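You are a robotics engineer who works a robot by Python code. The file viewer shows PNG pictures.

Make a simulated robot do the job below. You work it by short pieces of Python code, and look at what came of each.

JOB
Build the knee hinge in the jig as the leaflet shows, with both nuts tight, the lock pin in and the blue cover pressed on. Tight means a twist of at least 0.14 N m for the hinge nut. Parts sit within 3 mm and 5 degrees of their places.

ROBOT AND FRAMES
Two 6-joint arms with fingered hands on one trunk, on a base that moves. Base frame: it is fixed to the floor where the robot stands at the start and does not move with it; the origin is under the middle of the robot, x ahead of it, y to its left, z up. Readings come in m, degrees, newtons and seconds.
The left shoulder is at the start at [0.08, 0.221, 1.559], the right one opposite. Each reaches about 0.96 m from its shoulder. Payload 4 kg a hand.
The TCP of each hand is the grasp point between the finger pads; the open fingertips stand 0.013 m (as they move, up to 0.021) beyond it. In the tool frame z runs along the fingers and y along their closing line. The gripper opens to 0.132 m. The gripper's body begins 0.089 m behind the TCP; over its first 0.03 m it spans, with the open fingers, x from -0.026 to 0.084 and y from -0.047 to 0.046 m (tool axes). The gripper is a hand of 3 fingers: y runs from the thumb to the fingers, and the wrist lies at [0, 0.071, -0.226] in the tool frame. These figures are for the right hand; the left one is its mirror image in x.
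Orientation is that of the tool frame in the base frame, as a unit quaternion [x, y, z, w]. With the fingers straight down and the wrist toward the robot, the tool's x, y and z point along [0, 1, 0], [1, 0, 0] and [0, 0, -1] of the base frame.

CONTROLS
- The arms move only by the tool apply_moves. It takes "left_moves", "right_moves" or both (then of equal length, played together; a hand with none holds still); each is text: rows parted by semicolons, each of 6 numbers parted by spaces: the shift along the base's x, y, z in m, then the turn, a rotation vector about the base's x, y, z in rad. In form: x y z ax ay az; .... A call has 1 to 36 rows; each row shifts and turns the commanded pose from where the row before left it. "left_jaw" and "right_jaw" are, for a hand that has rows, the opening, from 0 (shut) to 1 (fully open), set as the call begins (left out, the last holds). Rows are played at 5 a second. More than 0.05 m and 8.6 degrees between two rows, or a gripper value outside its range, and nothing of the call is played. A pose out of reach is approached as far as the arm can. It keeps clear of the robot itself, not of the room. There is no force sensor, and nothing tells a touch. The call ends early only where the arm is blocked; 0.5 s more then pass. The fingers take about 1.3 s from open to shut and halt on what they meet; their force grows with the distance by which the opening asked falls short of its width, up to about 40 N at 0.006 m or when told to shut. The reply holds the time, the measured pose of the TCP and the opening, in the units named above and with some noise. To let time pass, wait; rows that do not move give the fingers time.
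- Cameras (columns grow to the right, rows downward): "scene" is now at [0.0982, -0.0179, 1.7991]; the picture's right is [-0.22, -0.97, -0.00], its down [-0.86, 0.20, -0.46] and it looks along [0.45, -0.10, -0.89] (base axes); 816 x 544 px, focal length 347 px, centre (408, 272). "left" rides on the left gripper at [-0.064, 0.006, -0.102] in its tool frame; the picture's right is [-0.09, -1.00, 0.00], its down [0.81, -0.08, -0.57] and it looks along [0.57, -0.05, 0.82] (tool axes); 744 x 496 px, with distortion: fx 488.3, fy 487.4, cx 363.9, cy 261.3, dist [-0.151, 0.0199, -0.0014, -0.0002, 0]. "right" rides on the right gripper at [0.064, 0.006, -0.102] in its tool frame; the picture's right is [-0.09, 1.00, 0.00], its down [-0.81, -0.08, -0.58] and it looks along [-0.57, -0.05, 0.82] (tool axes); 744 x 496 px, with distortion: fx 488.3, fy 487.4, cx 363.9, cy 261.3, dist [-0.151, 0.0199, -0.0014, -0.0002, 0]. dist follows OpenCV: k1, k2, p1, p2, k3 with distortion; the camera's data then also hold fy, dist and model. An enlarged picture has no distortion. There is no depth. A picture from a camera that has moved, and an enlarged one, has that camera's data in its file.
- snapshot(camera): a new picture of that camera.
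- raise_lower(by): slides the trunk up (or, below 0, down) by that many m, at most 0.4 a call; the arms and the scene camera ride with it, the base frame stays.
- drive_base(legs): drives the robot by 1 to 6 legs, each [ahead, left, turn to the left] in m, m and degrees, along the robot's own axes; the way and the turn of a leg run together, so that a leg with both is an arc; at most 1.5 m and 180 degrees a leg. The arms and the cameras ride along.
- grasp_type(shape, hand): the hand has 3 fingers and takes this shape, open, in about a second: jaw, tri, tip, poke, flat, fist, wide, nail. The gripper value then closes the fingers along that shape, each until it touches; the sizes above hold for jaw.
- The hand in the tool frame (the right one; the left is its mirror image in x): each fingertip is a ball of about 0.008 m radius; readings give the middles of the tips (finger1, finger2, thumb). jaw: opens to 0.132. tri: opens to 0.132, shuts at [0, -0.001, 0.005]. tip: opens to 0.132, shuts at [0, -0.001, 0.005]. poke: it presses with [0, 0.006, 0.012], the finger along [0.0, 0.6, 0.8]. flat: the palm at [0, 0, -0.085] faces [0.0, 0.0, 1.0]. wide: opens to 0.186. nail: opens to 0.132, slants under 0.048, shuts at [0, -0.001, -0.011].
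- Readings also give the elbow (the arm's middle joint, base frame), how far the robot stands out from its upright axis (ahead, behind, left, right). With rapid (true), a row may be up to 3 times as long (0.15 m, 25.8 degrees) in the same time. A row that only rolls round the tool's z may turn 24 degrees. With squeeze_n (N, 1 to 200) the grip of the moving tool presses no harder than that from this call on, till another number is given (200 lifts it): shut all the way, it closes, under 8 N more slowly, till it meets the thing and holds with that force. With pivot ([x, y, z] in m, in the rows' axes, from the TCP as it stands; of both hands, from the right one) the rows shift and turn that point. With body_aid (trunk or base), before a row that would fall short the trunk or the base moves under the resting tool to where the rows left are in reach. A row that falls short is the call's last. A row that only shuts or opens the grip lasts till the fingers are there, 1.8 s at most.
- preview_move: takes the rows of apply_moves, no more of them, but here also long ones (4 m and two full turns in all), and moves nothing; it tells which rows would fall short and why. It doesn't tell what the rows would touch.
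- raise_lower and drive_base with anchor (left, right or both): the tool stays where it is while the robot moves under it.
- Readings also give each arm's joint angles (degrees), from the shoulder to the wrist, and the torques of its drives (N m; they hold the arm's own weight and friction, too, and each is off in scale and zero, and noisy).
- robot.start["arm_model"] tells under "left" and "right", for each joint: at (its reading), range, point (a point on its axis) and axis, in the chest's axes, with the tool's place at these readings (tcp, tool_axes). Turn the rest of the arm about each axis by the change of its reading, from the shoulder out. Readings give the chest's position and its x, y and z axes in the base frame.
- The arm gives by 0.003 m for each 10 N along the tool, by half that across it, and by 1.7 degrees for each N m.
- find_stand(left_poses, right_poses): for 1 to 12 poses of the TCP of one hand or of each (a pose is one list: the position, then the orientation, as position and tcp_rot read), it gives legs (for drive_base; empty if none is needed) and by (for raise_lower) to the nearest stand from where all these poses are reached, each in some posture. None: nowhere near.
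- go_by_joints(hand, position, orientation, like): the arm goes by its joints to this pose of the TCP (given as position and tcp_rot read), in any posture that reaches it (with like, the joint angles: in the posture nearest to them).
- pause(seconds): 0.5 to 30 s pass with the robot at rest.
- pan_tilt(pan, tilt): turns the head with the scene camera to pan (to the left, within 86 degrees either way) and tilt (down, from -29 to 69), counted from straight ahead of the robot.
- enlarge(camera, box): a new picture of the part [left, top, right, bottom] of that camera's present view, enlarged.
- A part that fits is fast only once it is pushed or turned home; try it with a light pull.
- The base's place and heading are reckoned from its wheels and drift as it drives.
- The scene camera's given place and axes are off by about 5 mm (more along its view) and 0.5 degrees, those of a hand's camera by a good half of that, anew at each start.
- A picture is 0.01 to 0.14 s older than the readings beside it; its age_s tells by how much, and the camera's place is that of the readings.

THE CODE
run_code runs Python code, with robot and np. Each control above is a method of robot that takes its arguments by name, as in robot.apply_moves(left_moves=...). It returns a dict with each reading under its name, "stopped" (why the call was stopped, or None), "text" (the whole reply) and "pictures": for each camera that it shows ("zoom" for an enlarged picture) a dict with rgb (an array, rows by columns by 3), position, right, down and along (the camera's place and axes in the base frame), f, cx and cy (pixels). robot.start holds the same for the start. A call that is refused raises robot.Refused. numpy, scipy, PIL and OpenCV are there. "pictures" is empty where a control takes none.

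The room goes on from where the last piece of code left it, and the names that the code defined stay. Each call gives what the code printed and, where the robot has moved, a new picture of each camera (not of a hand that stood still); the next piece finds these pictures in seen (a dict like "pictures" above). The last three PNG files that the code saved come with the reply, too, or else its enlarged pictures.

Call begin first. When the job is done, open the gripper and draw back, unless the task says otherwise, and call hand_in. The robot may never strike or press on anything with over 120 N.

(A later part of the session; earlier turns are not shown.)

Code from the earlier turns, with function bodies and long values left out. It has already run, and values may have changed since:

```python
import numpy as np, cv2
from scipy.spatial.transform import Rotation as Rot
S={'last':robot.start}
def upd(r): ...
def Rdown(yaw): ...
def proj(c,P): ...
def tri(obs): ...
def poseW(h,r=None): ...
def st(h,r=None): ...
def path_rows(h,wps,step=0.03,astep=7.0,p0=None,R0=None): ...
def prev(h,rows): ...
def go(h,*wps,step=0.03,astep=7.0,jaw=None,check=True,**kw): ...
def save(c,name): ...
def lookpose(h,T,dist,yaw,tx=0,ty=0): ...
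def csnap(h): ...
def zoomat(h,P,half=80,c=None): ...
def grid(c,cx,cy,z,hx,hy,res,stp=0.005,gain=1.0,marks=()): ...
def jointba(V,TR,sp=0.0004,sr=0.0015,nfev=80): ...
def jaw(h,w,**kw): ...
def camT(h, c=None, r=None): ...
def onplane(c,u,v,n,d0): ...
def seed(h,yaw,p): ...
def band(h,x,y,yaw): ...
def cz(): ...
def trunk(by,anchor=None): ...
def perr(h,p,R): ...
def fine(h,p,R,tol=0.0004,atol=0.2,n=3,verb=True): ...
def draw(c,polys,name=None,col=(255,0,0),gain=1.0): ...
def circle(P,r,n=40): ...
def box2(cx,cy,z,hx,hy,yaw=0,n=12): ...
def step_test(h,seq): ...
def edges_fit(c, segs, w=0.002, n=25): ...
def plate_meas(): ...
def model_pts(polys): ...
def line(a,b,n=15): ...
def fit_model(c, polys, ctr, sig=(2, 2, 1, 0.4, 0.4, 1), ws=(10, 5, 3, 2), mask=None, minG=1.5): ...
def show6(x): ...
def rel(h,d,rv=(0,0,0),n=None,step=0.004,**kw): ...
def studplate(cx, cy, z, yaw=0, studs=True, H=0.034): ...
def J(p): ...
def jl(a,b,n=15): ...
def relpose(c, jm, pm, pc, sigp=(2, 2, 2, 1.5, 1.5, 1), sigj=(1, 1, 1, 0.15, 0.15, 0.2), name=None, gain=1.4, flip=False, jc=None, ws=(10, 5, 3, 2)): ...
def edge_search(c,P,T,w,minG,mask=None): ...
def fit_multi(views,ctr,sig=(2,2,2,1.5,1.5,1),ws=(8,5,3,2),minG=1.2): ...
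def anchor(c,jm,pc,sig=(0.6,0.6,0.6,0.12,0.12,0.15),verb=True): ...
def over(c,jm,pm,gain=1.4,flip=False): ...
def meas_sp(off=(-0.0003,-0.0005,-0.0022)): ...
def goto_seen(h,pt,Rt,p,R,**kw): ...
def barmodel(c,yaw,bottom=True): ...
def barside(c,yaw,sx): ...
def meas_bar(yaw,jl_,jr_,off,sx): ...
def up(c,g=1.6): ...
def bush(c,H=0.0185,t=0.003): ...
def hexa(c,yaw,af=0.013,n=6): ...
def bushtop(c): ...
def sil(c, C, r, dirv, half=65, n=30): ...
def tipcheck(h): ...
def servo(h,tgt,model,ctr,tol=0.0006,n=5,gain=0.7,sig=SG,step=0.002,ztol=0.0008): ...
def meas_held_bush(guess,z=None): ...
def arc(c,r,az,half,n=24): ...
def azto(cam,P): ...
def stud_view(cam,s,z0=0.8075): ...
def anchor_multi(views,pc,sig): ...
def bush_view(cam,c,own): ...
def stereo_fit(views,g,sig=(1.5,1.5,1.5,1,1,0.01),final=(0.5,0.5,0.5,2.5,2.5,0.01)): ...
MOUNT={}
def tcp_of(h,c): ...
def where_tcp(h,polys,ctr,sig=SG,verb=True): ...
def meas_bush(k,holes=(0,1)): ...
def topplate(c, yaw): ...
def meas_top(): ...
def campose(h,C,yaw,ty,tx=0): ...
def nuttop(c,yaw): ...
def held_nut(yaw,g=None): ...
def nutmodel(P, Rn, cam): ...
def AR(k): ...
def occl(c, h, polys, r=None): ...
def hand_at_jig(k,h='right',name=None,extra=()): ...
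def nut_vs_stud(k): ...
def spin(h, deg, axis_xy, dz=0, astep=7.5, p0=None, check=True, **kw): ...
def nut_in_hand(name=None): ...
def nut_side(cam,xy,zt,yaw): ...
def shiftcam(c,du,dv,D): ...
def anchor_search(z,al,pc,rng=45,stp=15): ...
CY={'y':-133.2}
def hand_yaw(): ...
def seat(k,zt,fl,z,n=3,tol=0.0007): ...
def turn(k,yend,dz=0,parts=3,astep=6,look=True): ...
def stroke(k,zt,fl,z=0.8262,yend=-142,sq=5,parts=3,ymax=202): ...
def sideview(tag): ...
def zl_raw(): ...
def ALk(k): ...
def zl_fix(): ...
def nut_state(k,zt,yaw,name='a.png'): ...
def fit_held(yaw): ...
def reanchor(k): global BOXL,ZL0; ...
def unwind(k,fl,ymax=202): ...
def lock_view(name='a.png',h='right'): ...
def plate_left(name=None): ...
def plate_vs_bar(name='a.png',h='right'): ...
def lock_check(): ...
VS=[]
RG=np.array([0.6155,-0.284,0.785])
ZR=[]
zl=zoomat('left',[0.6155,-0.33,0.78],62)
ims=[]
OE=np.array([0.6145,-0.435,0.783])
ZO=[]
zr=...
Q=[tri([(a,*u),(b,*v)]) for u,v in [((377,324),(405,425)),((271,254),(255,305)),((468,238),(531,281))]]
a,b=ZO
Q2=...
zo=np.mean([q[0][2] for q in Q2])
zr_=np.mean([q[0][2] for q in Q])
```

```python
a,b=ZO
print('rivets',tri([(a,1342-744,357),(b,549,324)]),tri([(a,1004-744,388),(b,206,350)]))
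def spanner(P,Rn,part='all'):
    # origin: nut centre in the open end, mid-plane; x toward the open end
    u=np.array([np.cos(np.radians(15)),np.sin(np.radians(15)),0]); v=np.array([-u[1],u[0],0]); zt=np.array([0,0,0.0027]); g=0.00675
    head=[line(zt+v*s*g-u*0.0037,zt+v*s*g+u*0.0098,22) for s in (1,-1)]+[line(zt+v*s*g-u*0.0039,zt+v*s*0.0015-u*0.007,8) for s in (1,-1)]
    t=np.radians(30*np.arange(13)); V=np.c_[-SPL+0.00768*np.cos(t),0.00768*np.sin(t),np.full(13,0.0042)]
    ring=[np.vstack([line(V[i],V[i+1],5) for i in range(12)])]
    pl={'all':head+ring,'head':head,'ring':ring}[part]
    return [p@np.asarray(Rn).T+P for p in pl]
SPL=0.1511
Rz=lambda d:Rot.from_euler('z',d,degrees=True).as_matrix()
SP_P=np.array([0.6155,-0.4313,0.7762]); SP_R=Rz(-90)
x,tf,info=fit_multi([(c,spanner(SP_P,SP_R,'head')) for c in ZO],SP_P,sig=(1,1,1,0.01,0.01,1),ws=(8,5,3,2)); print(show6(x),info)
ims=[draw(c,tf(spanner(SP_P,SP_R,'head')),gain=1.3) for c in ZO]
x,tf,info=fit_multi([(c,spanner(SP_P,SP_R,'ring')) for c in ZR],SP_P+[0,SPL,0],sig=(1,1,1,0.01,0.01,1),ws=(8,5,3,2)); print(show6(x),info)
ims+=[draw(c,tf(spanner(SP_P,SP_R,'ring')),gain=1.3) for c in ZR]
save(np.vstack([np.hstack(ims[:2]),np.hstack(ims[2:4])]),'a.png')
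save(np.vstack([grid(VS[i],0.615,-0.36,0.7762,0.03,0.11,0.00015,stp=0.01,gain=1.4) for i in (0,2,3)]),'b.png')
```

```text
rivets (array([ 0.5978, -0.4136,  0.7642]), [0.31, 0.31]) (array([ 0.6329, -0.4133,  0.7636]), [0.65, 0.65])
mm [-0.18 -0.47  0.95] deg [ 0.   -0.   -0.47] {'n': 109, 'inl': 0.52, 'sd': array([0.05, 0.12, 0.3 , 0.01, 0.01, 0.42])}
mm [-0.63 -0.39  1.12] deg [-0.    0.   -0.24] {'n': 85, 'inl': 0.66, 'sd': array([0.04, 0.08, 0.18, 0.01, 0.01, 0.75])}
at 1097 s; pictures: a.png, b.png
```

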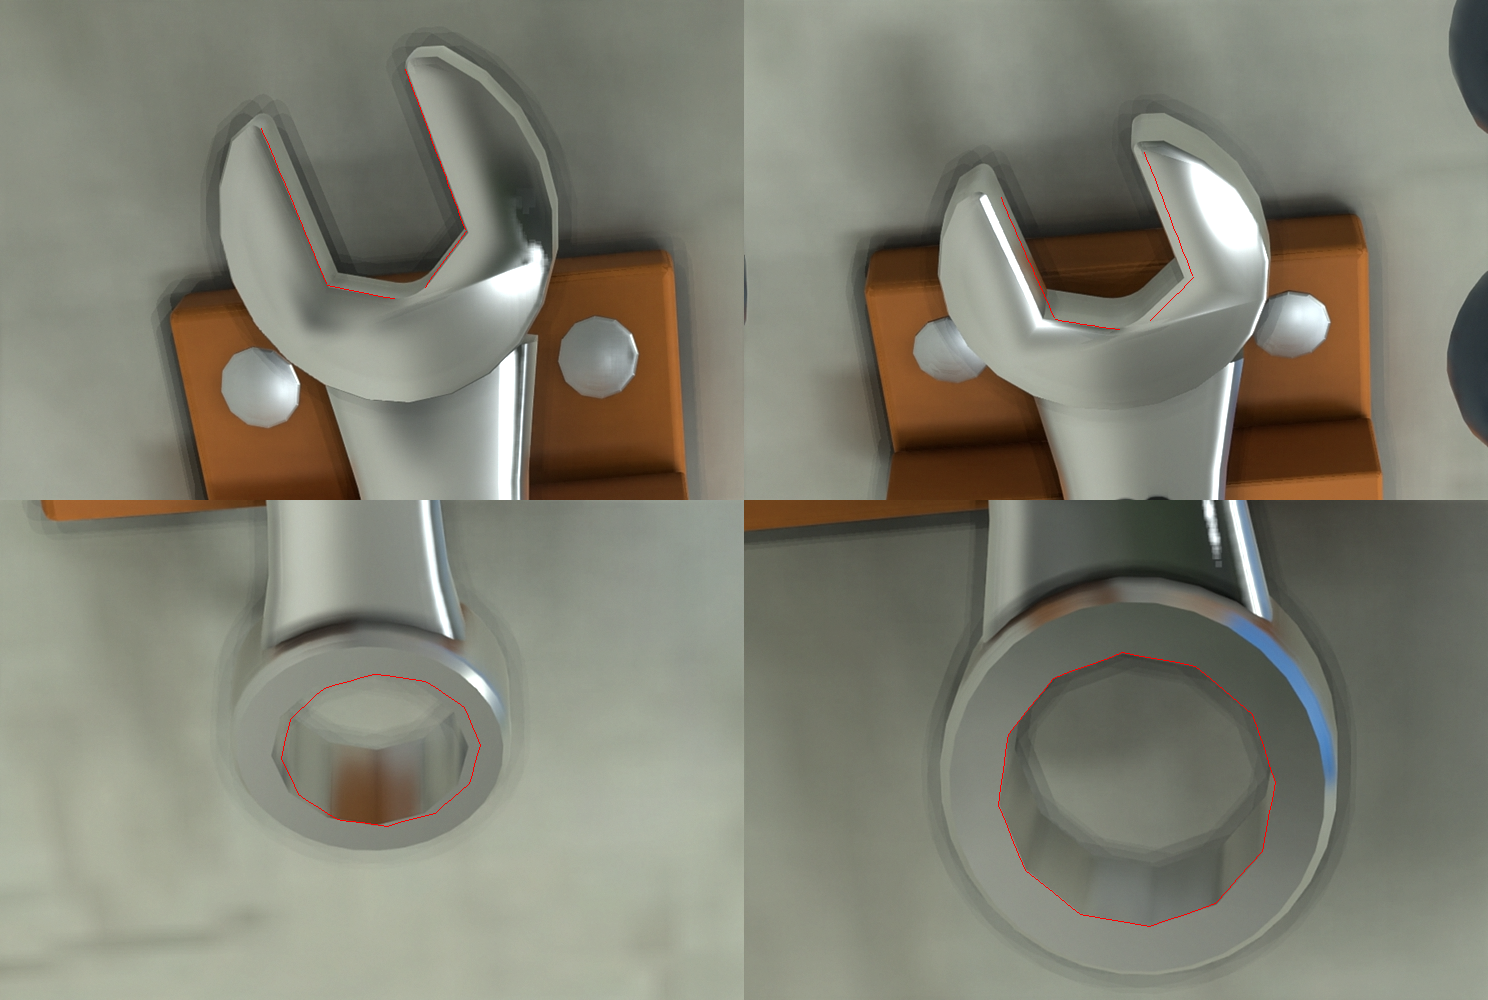

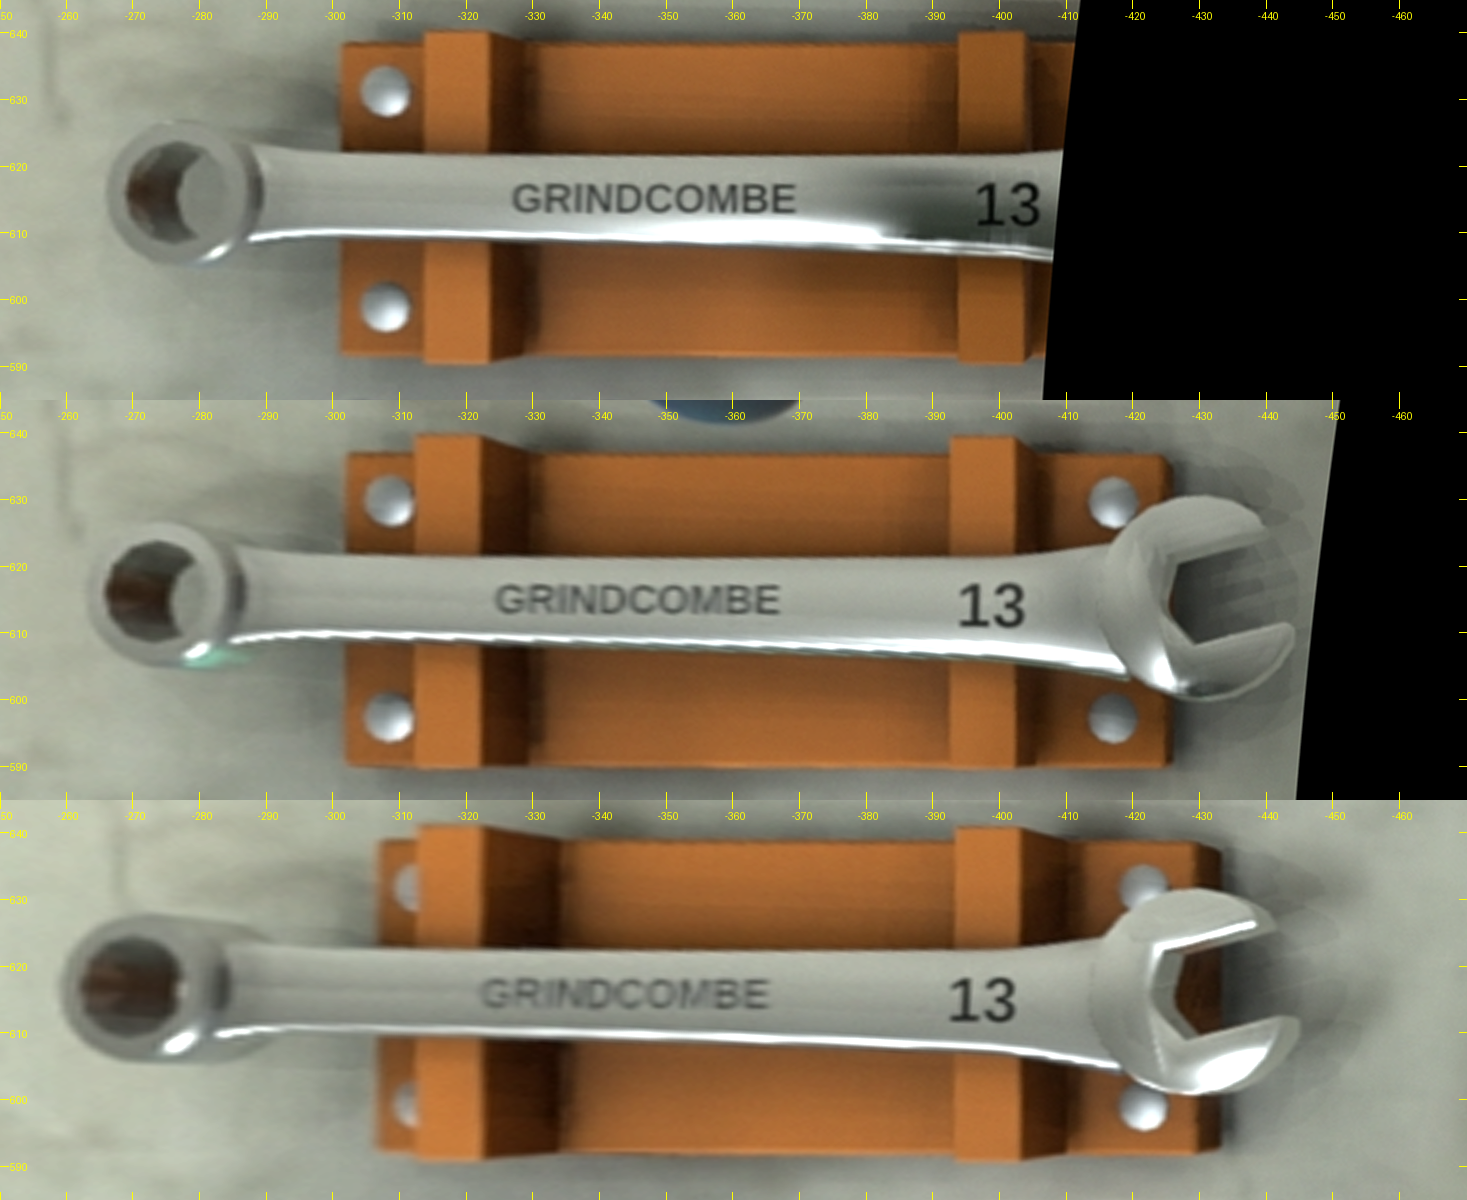

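```python
SP_P=np.array([0.6150,-0.4317,0.7773]); SP_R=Rz(-90.3)
jaw('right',0.027)
GS=np.array([0.6154,-0.360,0.7822])
go('right',(GS+[0,0,0.05],-180.3),step=0.02); go('right',(GS+[0,0,0.012],-180.3),step=0.006); st('right')
def shank(P,Rn,x0=-0.135,x1=-0.03):
    xs=np.linspace(x0,x1,50); w=np.interp(xs,[-0.135,-0.11,-0.07,-0.04,-0.03],[0.0062,0.0063,0.0068,0.0073,0.0076])
    return [np.c_[xs,s*w,0*xs]@np.asarray(Rn).T+P for s in (1,-1)]
upd(robot.pause(seconds=0.5)); c=csnap('right'); m=spanner(SP_P,SP_R,'ring')+shank(SP_P,SP_R)
draw(c,m,'a.png',gain=1.3); print(tcp_of('right',c)[0])
zl=zoomat('left',[0.6155,-0.345,0.78],62); save(up(zl,1.3),'b.png')
```

```text
right p [ 0.6155 -0.3614  0.7939] yaw 179.4 z [ 0.     0.007 -1.   ] w 0.0277 q [16.6, 26.6, 0.0, 34.8, 26.1, -24.9, 143.7] t 1101.7
[ 0.6154 -0.361   0.7936]
at 1102 s; pictures: scene, right, a.png, b.png
```

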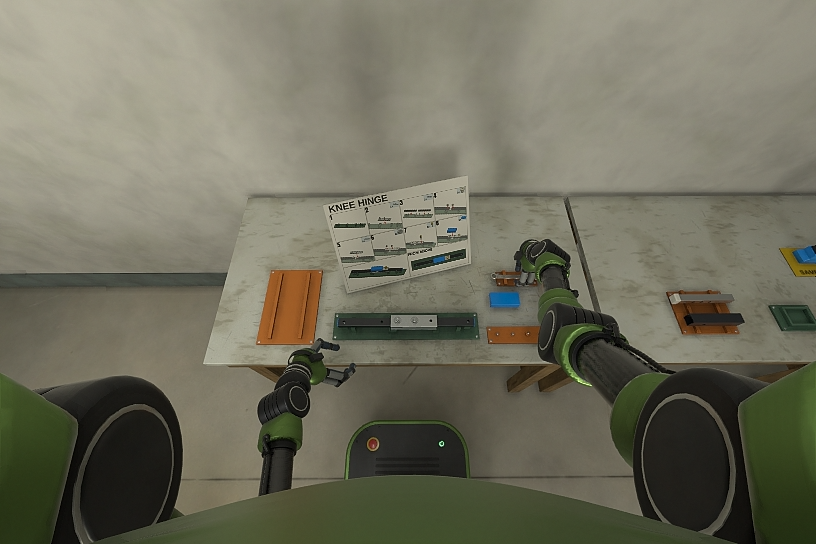

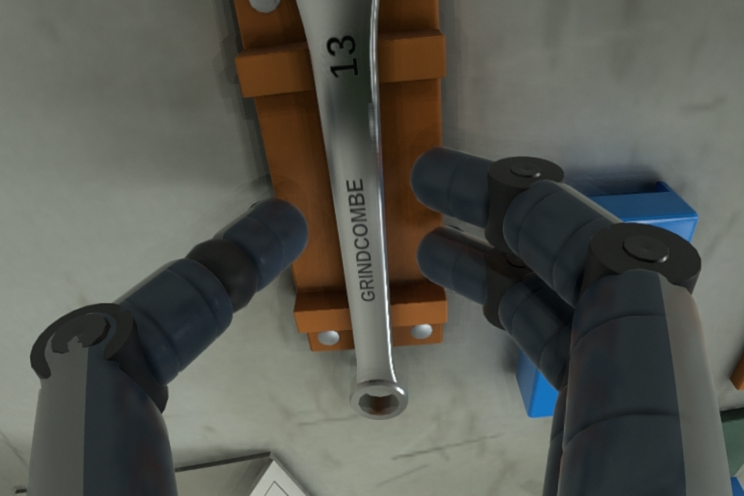

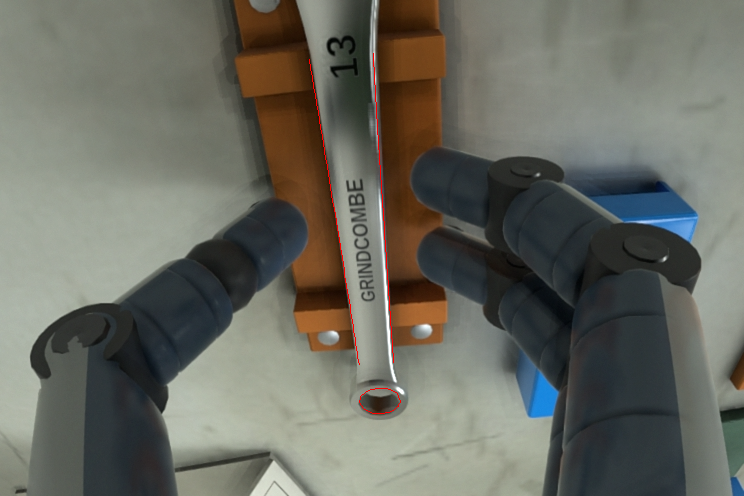

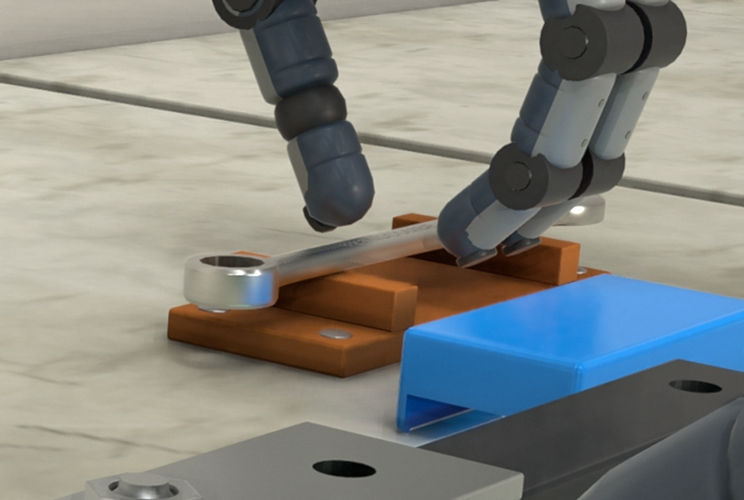

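```python
rel('right',[0,0.0008,0.7823-0.7938],step=0.002); upd(robot.pause(seconds=0.5)); st('right'); print(tcp_of('right',csnap('right'))[0])
ims=[up(zoomat('left',[0.6155,-0.345,0.78],62),1.3)]
r=jaw('right',0.017,squeeze_n=6); r=jaw('right',0.0,squeeze_n=6); print(r['right_width'],r['right_fingertips'])
r=jaw('right',0.0,squeeze_n=15); r=upd(robot.pause(seconds=0.5)); print(r['right_width'],r['right_fingertips']); st('right')
ims.append(up(zoomat('left',[0.6155,-0.345,0.78],62),1.3)); save(np.hstack(ims),'b.png')
c=csnap('right'); draw(c,spanner(SP_P,SP_R,'ring')+shank(SP_P,SP_R),'a.png',gain=1.3); PICK=(poseW('right'),tcp_of('right',c))
```

```text
right p [ 0.6142 -0.3601  0.7826] yaw 179.4 z [ 0.002  0.006 -1.   ] w 0.0277 q [16.6, 29.7, 0.0, 27.1, 31.6, -20.8, 137.7] t 1104.4
[ 0.6167 -0.3604  0.7834]
0.0097 [[0.0115, 0.0134, 0.0047], [-0.0118, 0.0129, 0.0044], [-0.0001, -0.0146, 0.0037]]
0.0002 [[0.0119, 0.0093, 0.0049], [-0.0118, 0.0076, 0.0042], [0.0009, -0.0067, 0.0034]]
right p [ 0.6143 -0.3611  0.7821] yaw 179.4 z [-0.001  0.006 -1.   ] w 0.0002 q [16.6, 29.9, 0.0, 26.7, 31.8, -20.6, 137.5] t 1107.8
at 1108 s; pictures: scene, right, b.png, a.png
```

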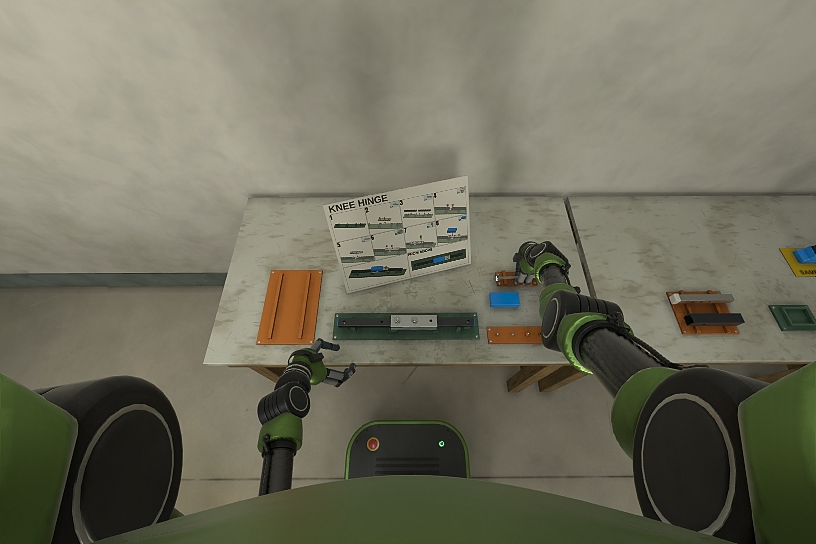

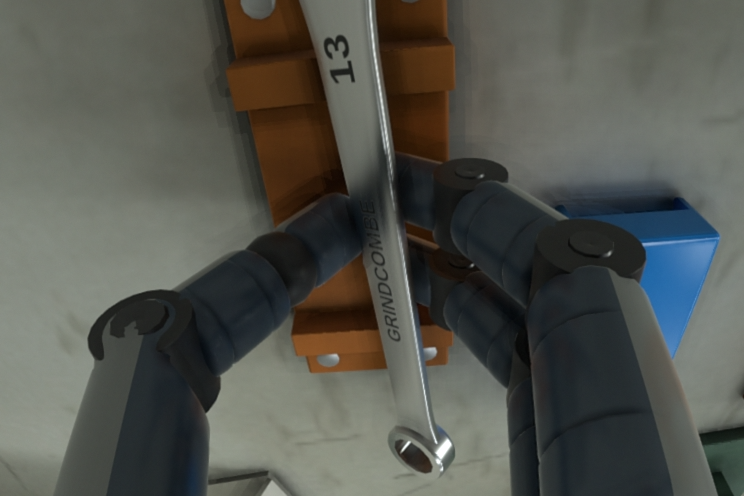

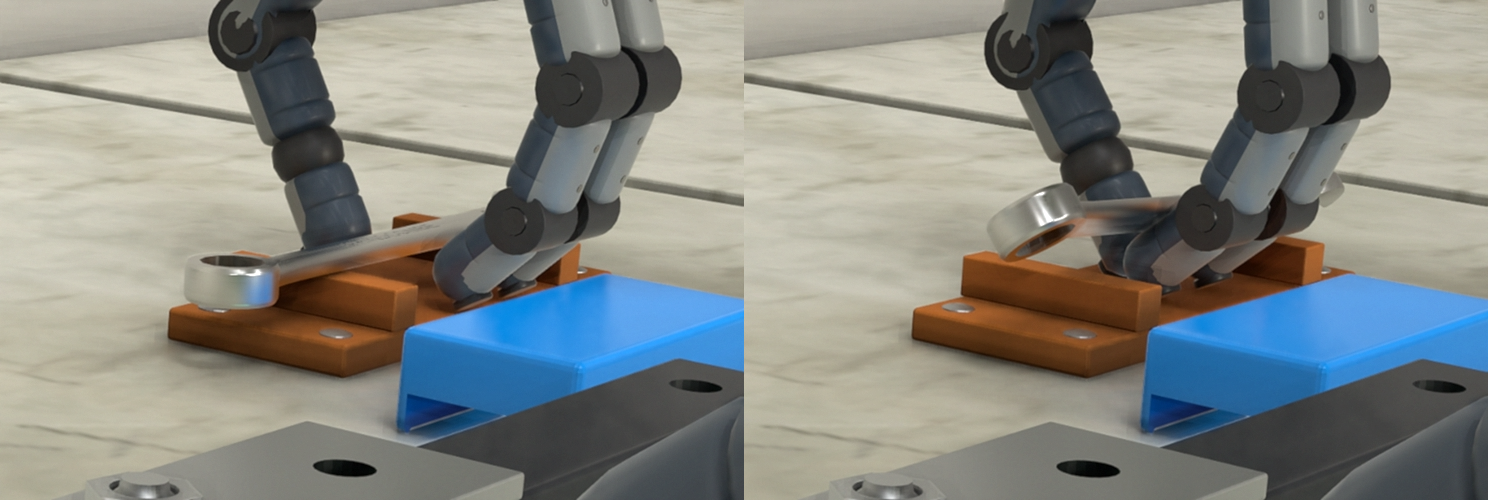

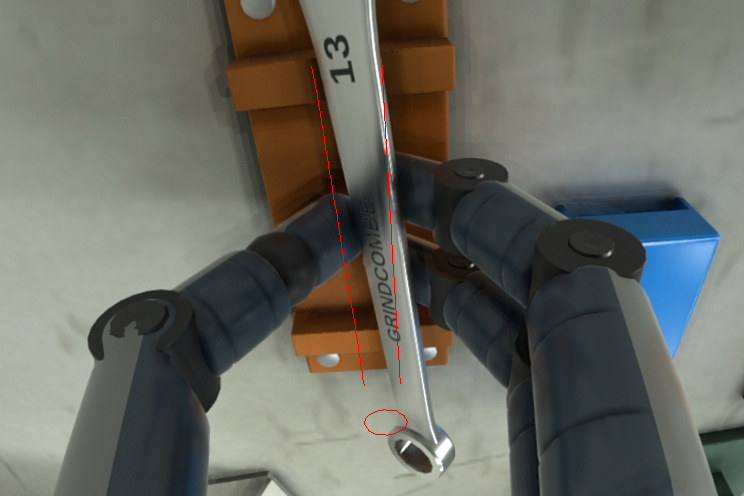

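```python
ims=[]
for w in (0.004,0.008,0.012,0.016,0.02,0.027):
    r=jaw('right',w,squeeze_n=5); r=upd(robot.pause(seconds=0.5)); print(w,r['right_width'])
    ims.append(up(zoomat('left',[0.6155,-0.345,0.78],62),1.3))
save(cv2.resize(np.vstack([np.hstack(ims[:3]),np.hstack(ims[3:])]),None,fx=0.66,fy=0.66,interpolation=cv2.INTER_AREA),'b.png')
c=csnap('right'); draw(c,spanner(SP_P,SP_R,'ring')+shank(SP_P,SP_R),'a.png',gain=1.3)
```

```text
0.004 0.0033
0.008 0.0067
0.012 0.0115
0.016 0.0171
0.02 0.0203
0.027 0.028
at 1117 s; pictures: scene, right, b.png, a.png
```

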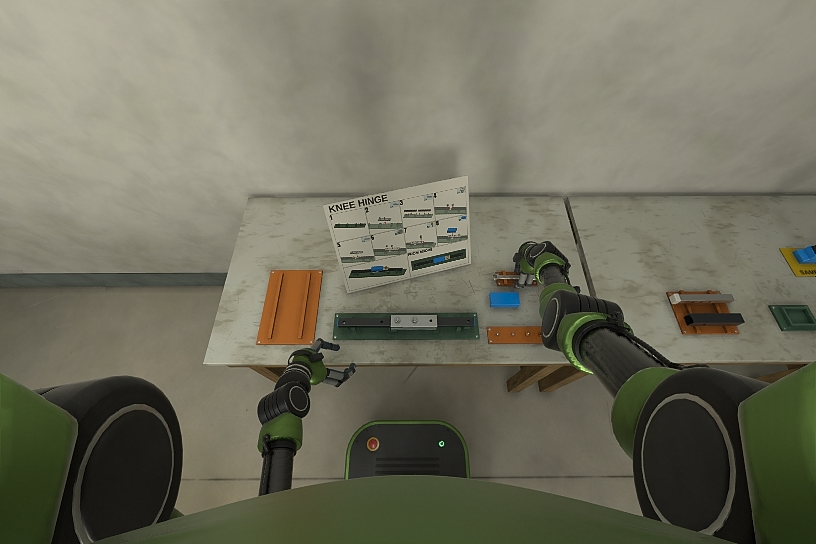

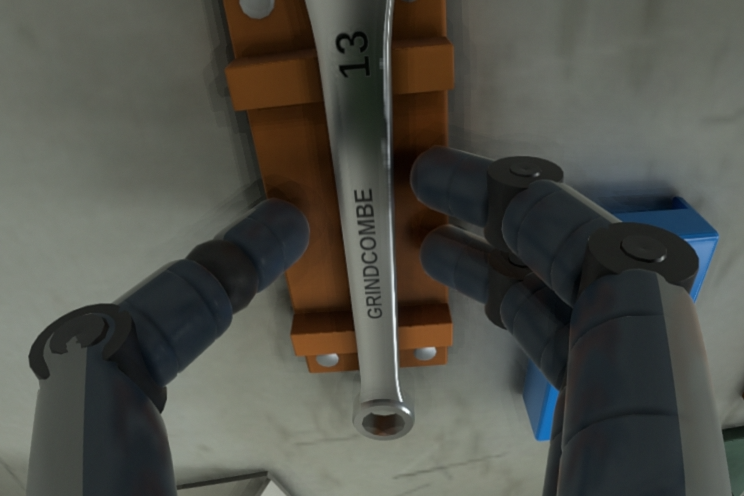

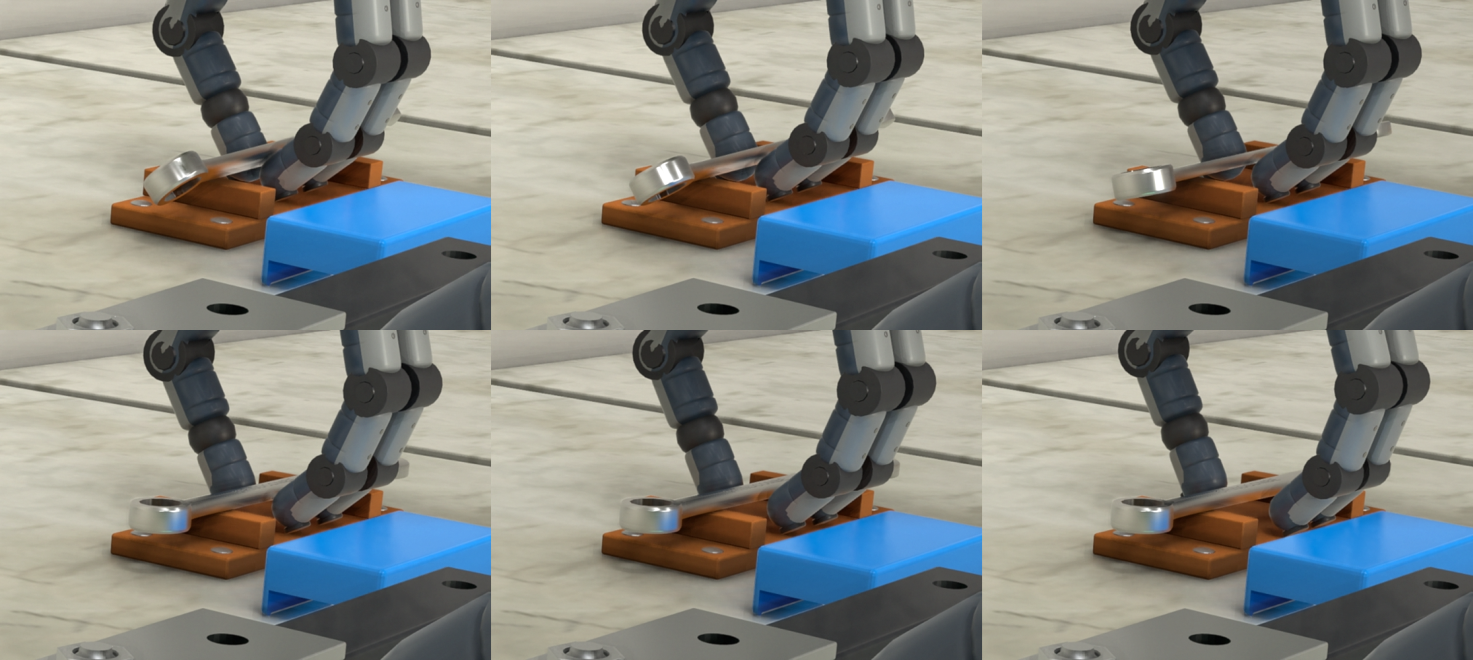

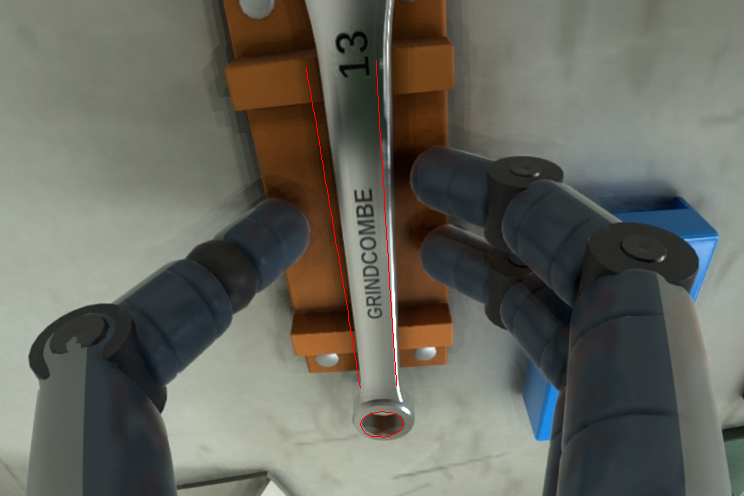

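```python
def sp_in_hand(name=None,g=None):
    c=csnap('right'); p,R=tcp_of('right',c); Pg,Rg=g or SIH; P=p+R@Pg; Rn=R@Rg; ctr=P+Rn@[-SPL,0,0.0042]
    z=zoomat('right',ctr,62,c); m=spanner(P,Rn,'ring')+[circle([-SPL,0,0.0042],0.0104,50)@Rn.T+P]
    x,tf,info=fit_multi([(z,m)],ctr,sig=(2,2,2,5,3,2),ws=(14,10,7,5,3,2)); Rn2=Rot.from_rotvec(x[3:]).as_matrix()@Rn
    print('  ring in tool',(R.T@(ctr+x[:3]-p)*1000).round(2),'px',proj(z,ctr+x[:3]).round(1),'normal (W)',np.degrees(Rn2[:2,2]).round(1),info['inl'],S['last']['right_width'],S['last']['right_fingertips'])
    return draw(z,tf(m),gain=1.3)
p,R=tcp_of('right',csnap('right')); SIH=(R.T@(SP_P-p),R.T@SP_R)
rel('right',[-0.0008,0,0.0012],(0,1.2,0),n=4)
ims=[]
r=jaw('right',0.018,squeeze_n=4); r=jaw('right',0.0,squeeze_n=4); st('right')
for i in range(3):
    upd(robot.pause(seconds=0.5 if i==0 else 2)); ims.append(np.hstack([sp_in_hand(),up(zoomat('left',[0.6155,-0.345,0.78],62),1.3)]))
save(cv2.resize(np.vstack(ims),None,fx=0.8,fy=0.8,interpolation=cv2.INTER_AREA),'a.png')
```

```text
right p [ 0.6141 -0.3592  0.7825] yaw 179.4 z [-0.017  0.007 -1.   ] w 0.0109 q [16.4, 30.9, 0.0, 24.9, 30.6, -20.6, 138.6] t 1121.2
  ring in tool [-78.79   0.56   1.07] px [364.4 242.1] normal (W) [6.1 6.2] 0.46 0.0108 [[0.0117, 0.0144, 0.0054], [-0.0124, 0.0132, 0.0054], [0.0001, -0.0143, 0.0035]]
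  ring in tool [-78.79   0.53   1.02] px [363.9 243. ] normal (W) [6.4 6.8] 0.51 0.0108 [[0.0117, 0.0144, 0.0054], [-0.0124, 0.0132, 0.0054], [0.0001, -0.0143, 0.0035]]
  ring in tool [-78.66   0.58   1.01] px [364.7 241.8] normal (W) [5.8 6.4] 0.48 0.0108 [[0.0117, 0.0144, 0.0054], [-0.0124, 0.0132, 0.0054], [0.0001, -0.0143, 0.0035]]
at 1126 s; pictures: scene, right, a.png
```

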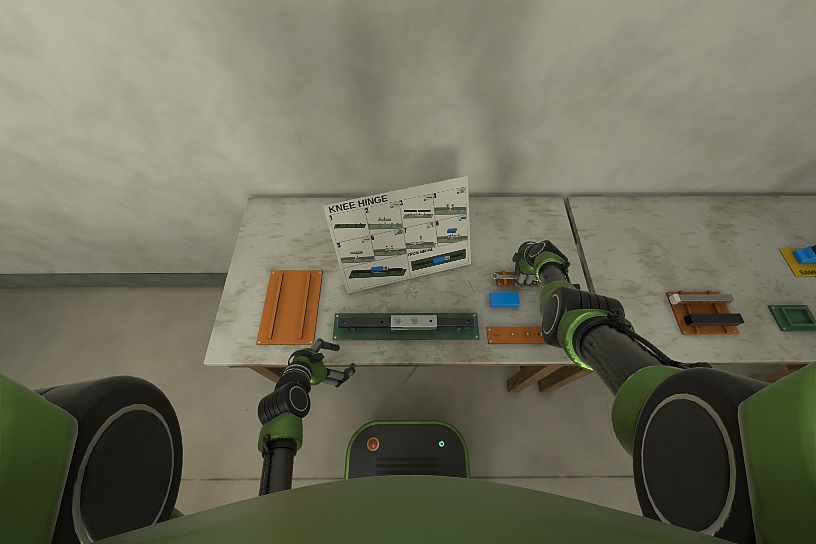

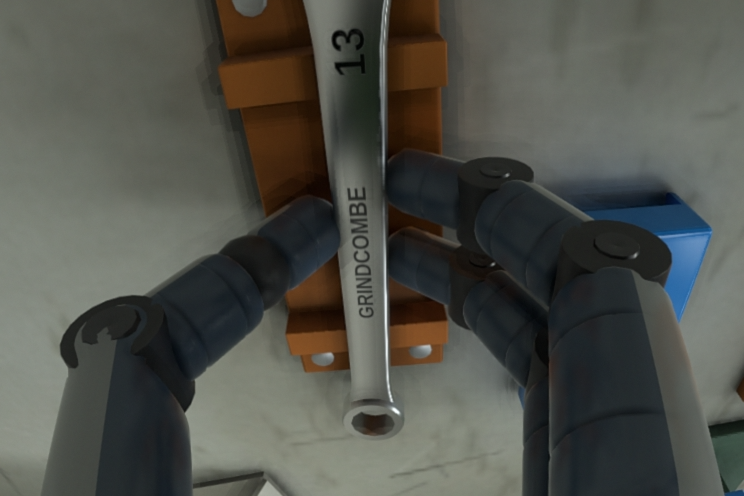

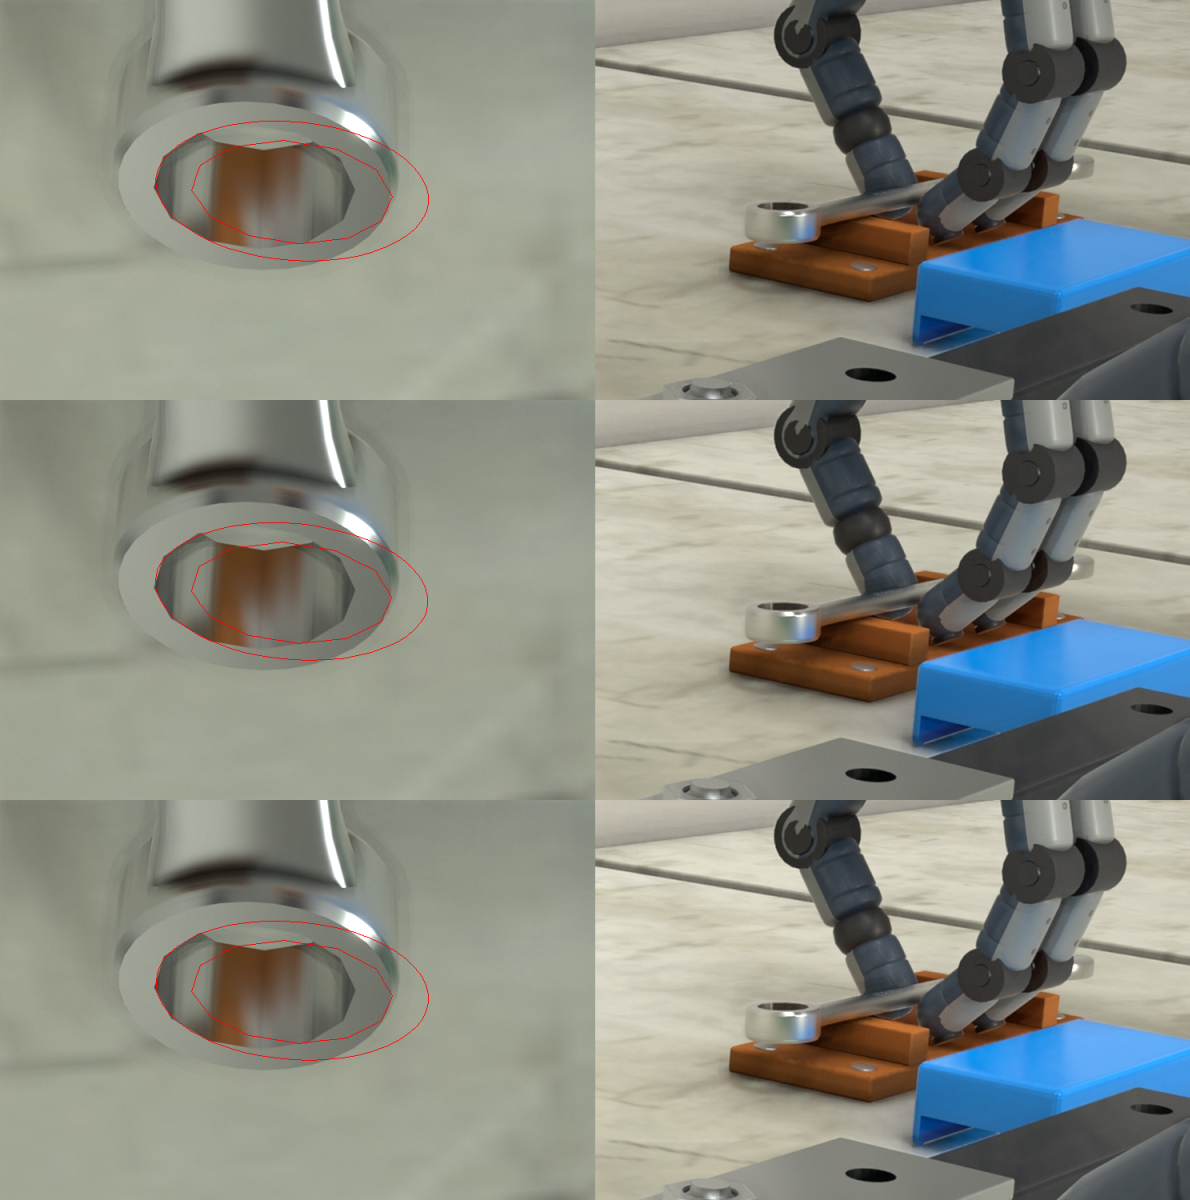

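```python
Rg=Rot.from_euler('z',1.5,degrees=True).as_matrix()@SIH[1]; Pg=np.array([-0.0800,-0.0023,0.0046])+Rg@[SPL,0,0]; SIH=(Pg,Rg); print(SIH)
ims=[np.hstack([sp_in_hand(),up(zoomat('left',[0.6155,-0.345,0.785],62),1.3)])]
rel('right',[0,0,0.008],step=0.001)
for i in range(2):
    upd(robot.pause(seconds=0.5 if i==0 else 6)); ims.append(np.hstack([sp_in_hand(),up(zoomat('left',[0.6155,-0.345,0.785],62),1.3)]))
save(cv2.resize(np.vstack(ims),None,fx=0.8,fy=0.8,interpolation=cv2.INTER_AREA),'a.png'); st('right')
```

```text
(array([0.0711, 0.001 , 0.0037]), array([[ 0.9997,  0.0217, -0.0061],
       [ 0.0217, -0.9998,  0.0013],
       [-0.0061, -0.0014, -1.    ]]))
  ring in tool [-77.92  -2.21   1.06] px [369.3 213.4] normal (W) [ 4.  -0.3] 0.98 0.0108 [[0.0117, 0.0144, 0.0054], [-0.0124, 0.0132, 0.0054], [0.0001, -0.0143, 0.0035]]
  ring in tool [-78.02  -2.19   0.51] px [369.9 222.1] normal (W) [ 4.3 -0.9] 0.98 0.0108 [[0.0117, 0.0144, 0.0054], [-0.0124, 0.0132, 0.0054], [0.0001, -0.0143, 0.0035]]
  ring in tool [-77.99  -2.19   0.48] px [369.9 222.3] normal (W) [ 4.3 -0.9] 0.99 0.0108 [[0.0117, 0.0144, 0.0054], [-0.0124, 0.0132, 0.0054], [0.0001, -0.0143, 0.0035]]
right p [ 0.6143 -0.3593  0.7899] yaw 179.4 z [-0.02   0.006 -1.   ] w 0.0108 q [16.3, 28.3, 0.0, 31.3, 26.0, -23.9, 143.6] t 1134.2
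at 1134 s; pictures: scene, right, a.png
```

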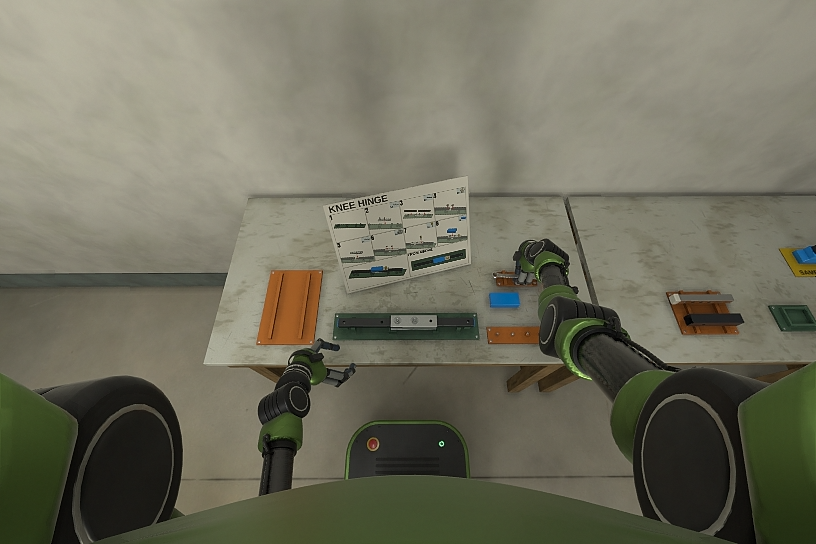

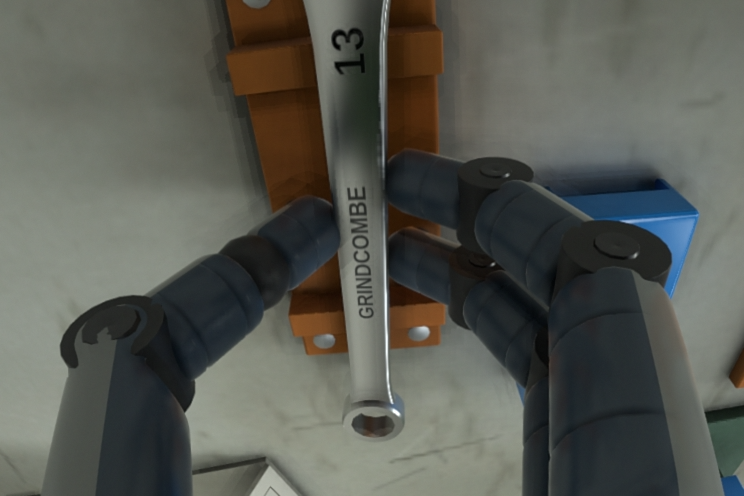

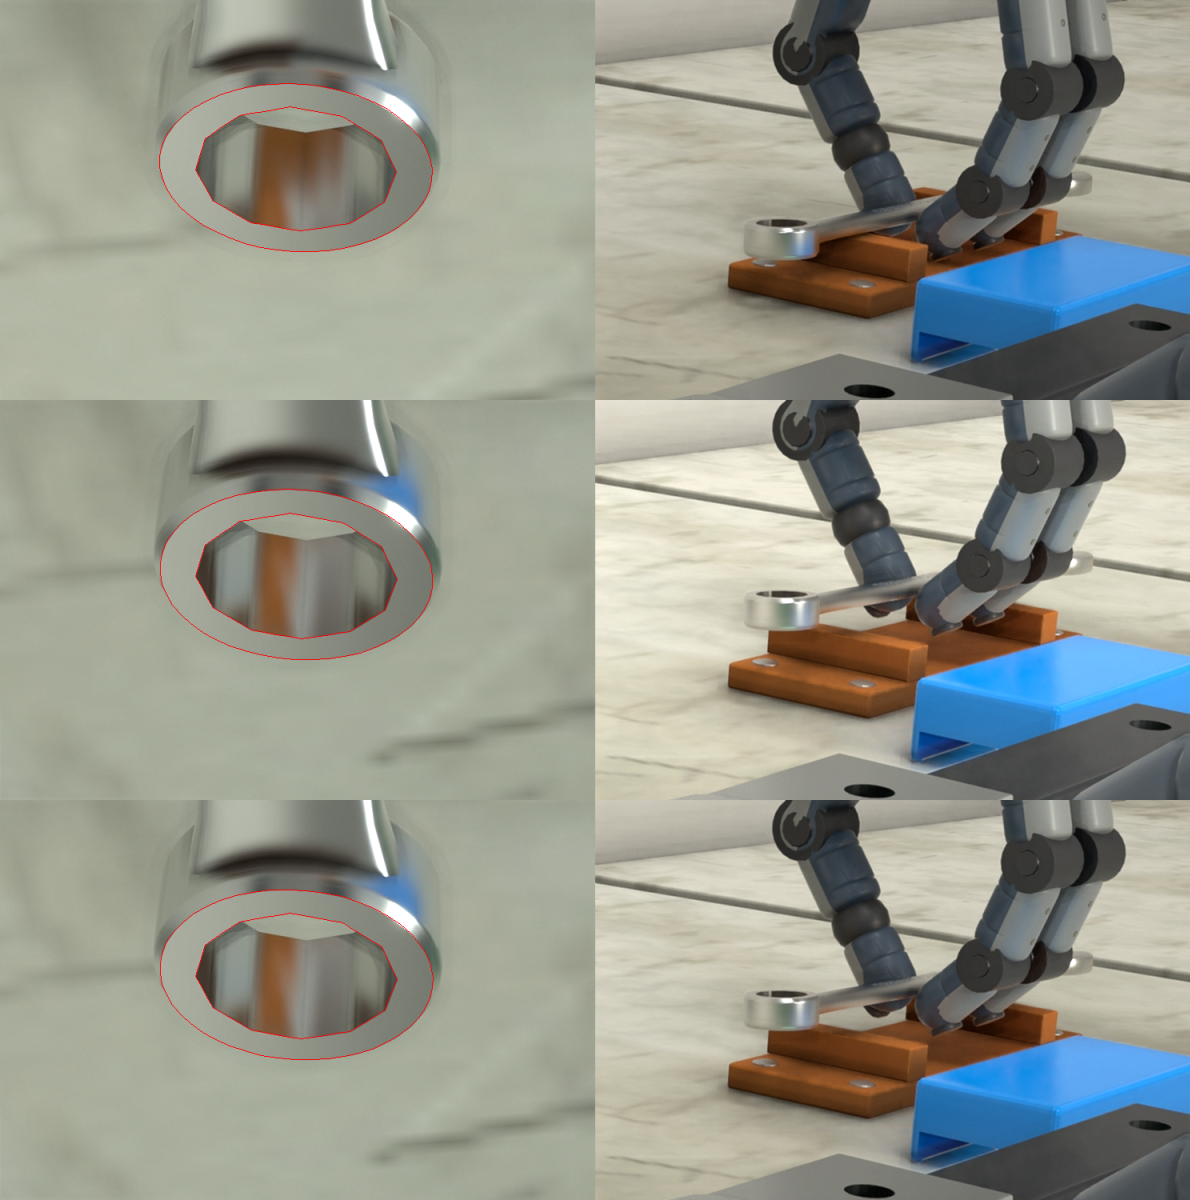

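```python
for x_,y_,yw in [(0.45,-0.08,0),(0.45,-0.08,25),(0.45,-0.08,45),(0.45,0.0,30),(0.55,0.025,85),(0.527,0.02,85),(0.515,-0.01,55),(0.50,-0.03,40),(0.55,-0.01,96),(0.527,-0.016,96),(0.52,-0.05,66),(0.505,-0.07,45)]:
    print(x_,y_,yw,band('right',x_,y_,yw))
print(cz())
for yaw,ty,d in [(-145,38,0.33),(-145,20,0.25),(-150,10,0.25),(-160,10,0.25),(-135,10,0.25),(-120,10,0.25),(-110,10,0.25),(-100,10,0.22)]:
    p_,R_=lookpose('left',[0.456,0.01,0.818],d,yaw,0,ty); ok,t=prev('left',path_rows('left',[(p_,R_)])); print(yaw,ty,p_,p_+R_@MOUNT['left'][0],ok,t[:100] if not ok else '')
```

```text
0.45 -0.08 0 (np.float64(0.69), np.float64(0.77))
0.45 -0.08 25 (np.float64(0.7), np.float64(0.77))
0.45 -0.08 45 (np.float64(0.69), np.float64(0.77))
0.45 0.0 30 (np.float64(0.69), np.float64(0.74))
0.55 0.025 85 (np.float64(0.56), np.float64(0.66))
0.527 0.02 85 (np.float64(0.58), np.float64(0.69))
0.515 -0.01 55 (np.float64(0.64), np.float64(0.69))
0.5 -0.03 40 (np.float64(0.66), np.float64(0.71))
0.55 -0.01 96 (np.float64(0.52), np.float64(0.7))
0.527 -0.016 96 (np.float64(0.53), np.float64(0.72))
0.52 -0.05 66 (np.float64(0.63), np.float64(0.71))
0.505 -0.07 45 (np.float64(0.66), np.float64(0.72))
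1.5362
-145 38 [0.3311 0.1689 0.8738] [0.2603 0.2588 0.9171] True 
-145 20 [0.3876 0.0955 0.8875] [0.3277 0.1699 0.964 ] True 
-150 10 [0.4021 0.0893 0.9054] [0.3563 0.1558 0.9973] True 
-160 10 [0.4167 0.0974 0.9054] [0.3831 0.1709 0.9973] True 
-135 10 [0.3835 0.0726 0.9054] [0.322  0.125  0.9973] False left hand would fall short: row 1 (row 1: the arm can't take that pose from this posture; short by 0
-120 10 [0.3697 0.0517 0.9054] [0.2968 0.0864 0.9973] False left hand would fall short: row 1, 2 (row 1: the arm can't take that pose from this posture; short b
-110 10 [0.3638 0.0361 0.9054] [0.2859 0.0576 0.9973] False left hand would fall short: row 1, 2 (row 1: the arm can't take that pose from this posture; short b
-100 10 [0.3818 0.0176 0.8842] [0.3013 0.0252 0.9761] False left hand would fall short: row 1, 2 (row 1: the arm can't take that pose from this posture; short b
at 1134 s; pictures: scene
```

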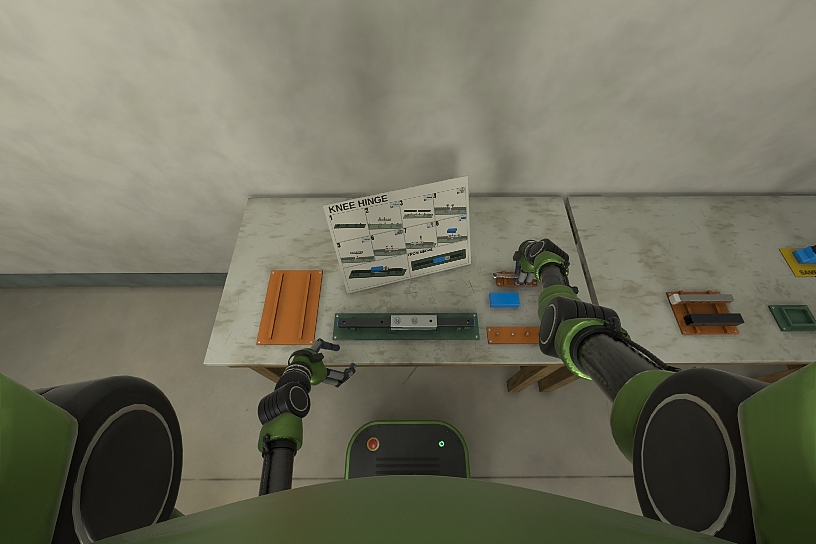

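```python
def sp_fit(name=None,verb=True):
    global SIH
    c=csnap('right'); p,R=tcp_of('right',c); Pg,Rg=SIH; P=p+R@Pg; Rn=R@Rg; ctr=P+Rn@[-SPL,0,0.0042]
    z=zoomat('right',ctr,62,c); 
    for k in ('position',): z[k]=c[k]
    p2,R2=tcp_of('right',c)
    m=spanner(P,Rn,'ring')+[circle([-SPL,0,0.0042],0.0104,50)@Rn.T+P]
    x,tf,info=fit_multi([(z,m)],ctr,sig=(2,2,1,4,1,1),ws=(14,10,7,5,3,2)); Rn2=Rot.from_rotvec(x[3:]).as_matrix()@Rn; ring=R.T@(ctr+x[:3]-p)
    ms=shank(P,Rn,-0.058,-0.03); g=P+Rn@[-0.04,0,0]; x2,tf2,i2=fit_multi([(c,ms)],g,sig=(1.5,1.5,0.01,0.01,0.01,0.5),ws=(6,4,3,2)); sh=R.T@(g+x2[:3]-p)
    n=R.T@Rn2[:,2]; yaw=np.degrees(np.arctan2(sh[1]-ring[1],sh[0]-ring[0]))
    if verb: print('  ring',(ring*1000).round(2),'shank',(sh*1000).round(2),'yaw in hand %.2f'%yaw,'n',np.degrees(n[:2]).round(1),info['inl'],i2['inl'],S['last']['right_width'],S['last']['right_fingertips'])
    if name: save(np.hstack([draw(z,tf(m),gain=1.3)[:496],draw(c,tf2(ms),gain=1.3)]),name)
    return ring,sh,n,yaw
print(sp_fit())
rel('right',[0,0,0.05],step=0.006)
p,R=poseW('right'); RT=Rdown(179.4).T@R   # tool tilt kept as at the pick
go('right',([0.56,-0.26,0.84],Rdown(-160)@RT),([0.48,-0.16,0.833],Rdown(-120)@RT),step=0.012,astep=4); st('right'); CY['y']=-120
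sp_fit('a.png')
```

```text
ring [-78.01  -2.19   0.49] shank [34.5   1.96  3.93] yaw in hand 2.11 n [ 0.5 -3.1] 0.99 0.72 0.0108 [[0.0117, 0.0144, 0.0054], [-0.0124, 0.0132, 0.0054], [0.0001, -0.0143, 0.0035]]
(array([-0.078 , -0.0022,  0.0005]), array([0.0345, 0.002 , 0.0039]), array([ 0.0084, -0.054 , -0.9985]), np.float64(2.1114256171792354))
right p [ 0.4791 -0.1611  0.8325] yaw -119.8 z [-0.009 -0.015 -1.   ] w 0.0 q [-0.6, -0.2, 0.0, 79.4, 37.6, -62.9, 107.4] t 1141.8
  ring [-79.11   0.04   1.19] shank [30.71  0.36  3.93] yaw in hand 0.17 n [-1.8 -3.5] 0.23 0.66 0.0 [[0.012, 0.0045, 0.0053], [-0.011, 0.0037, 0.0051], [0.0006, -0.0034, 0.0027]]
at 1142 s; pictures: scene, right, a.png
```

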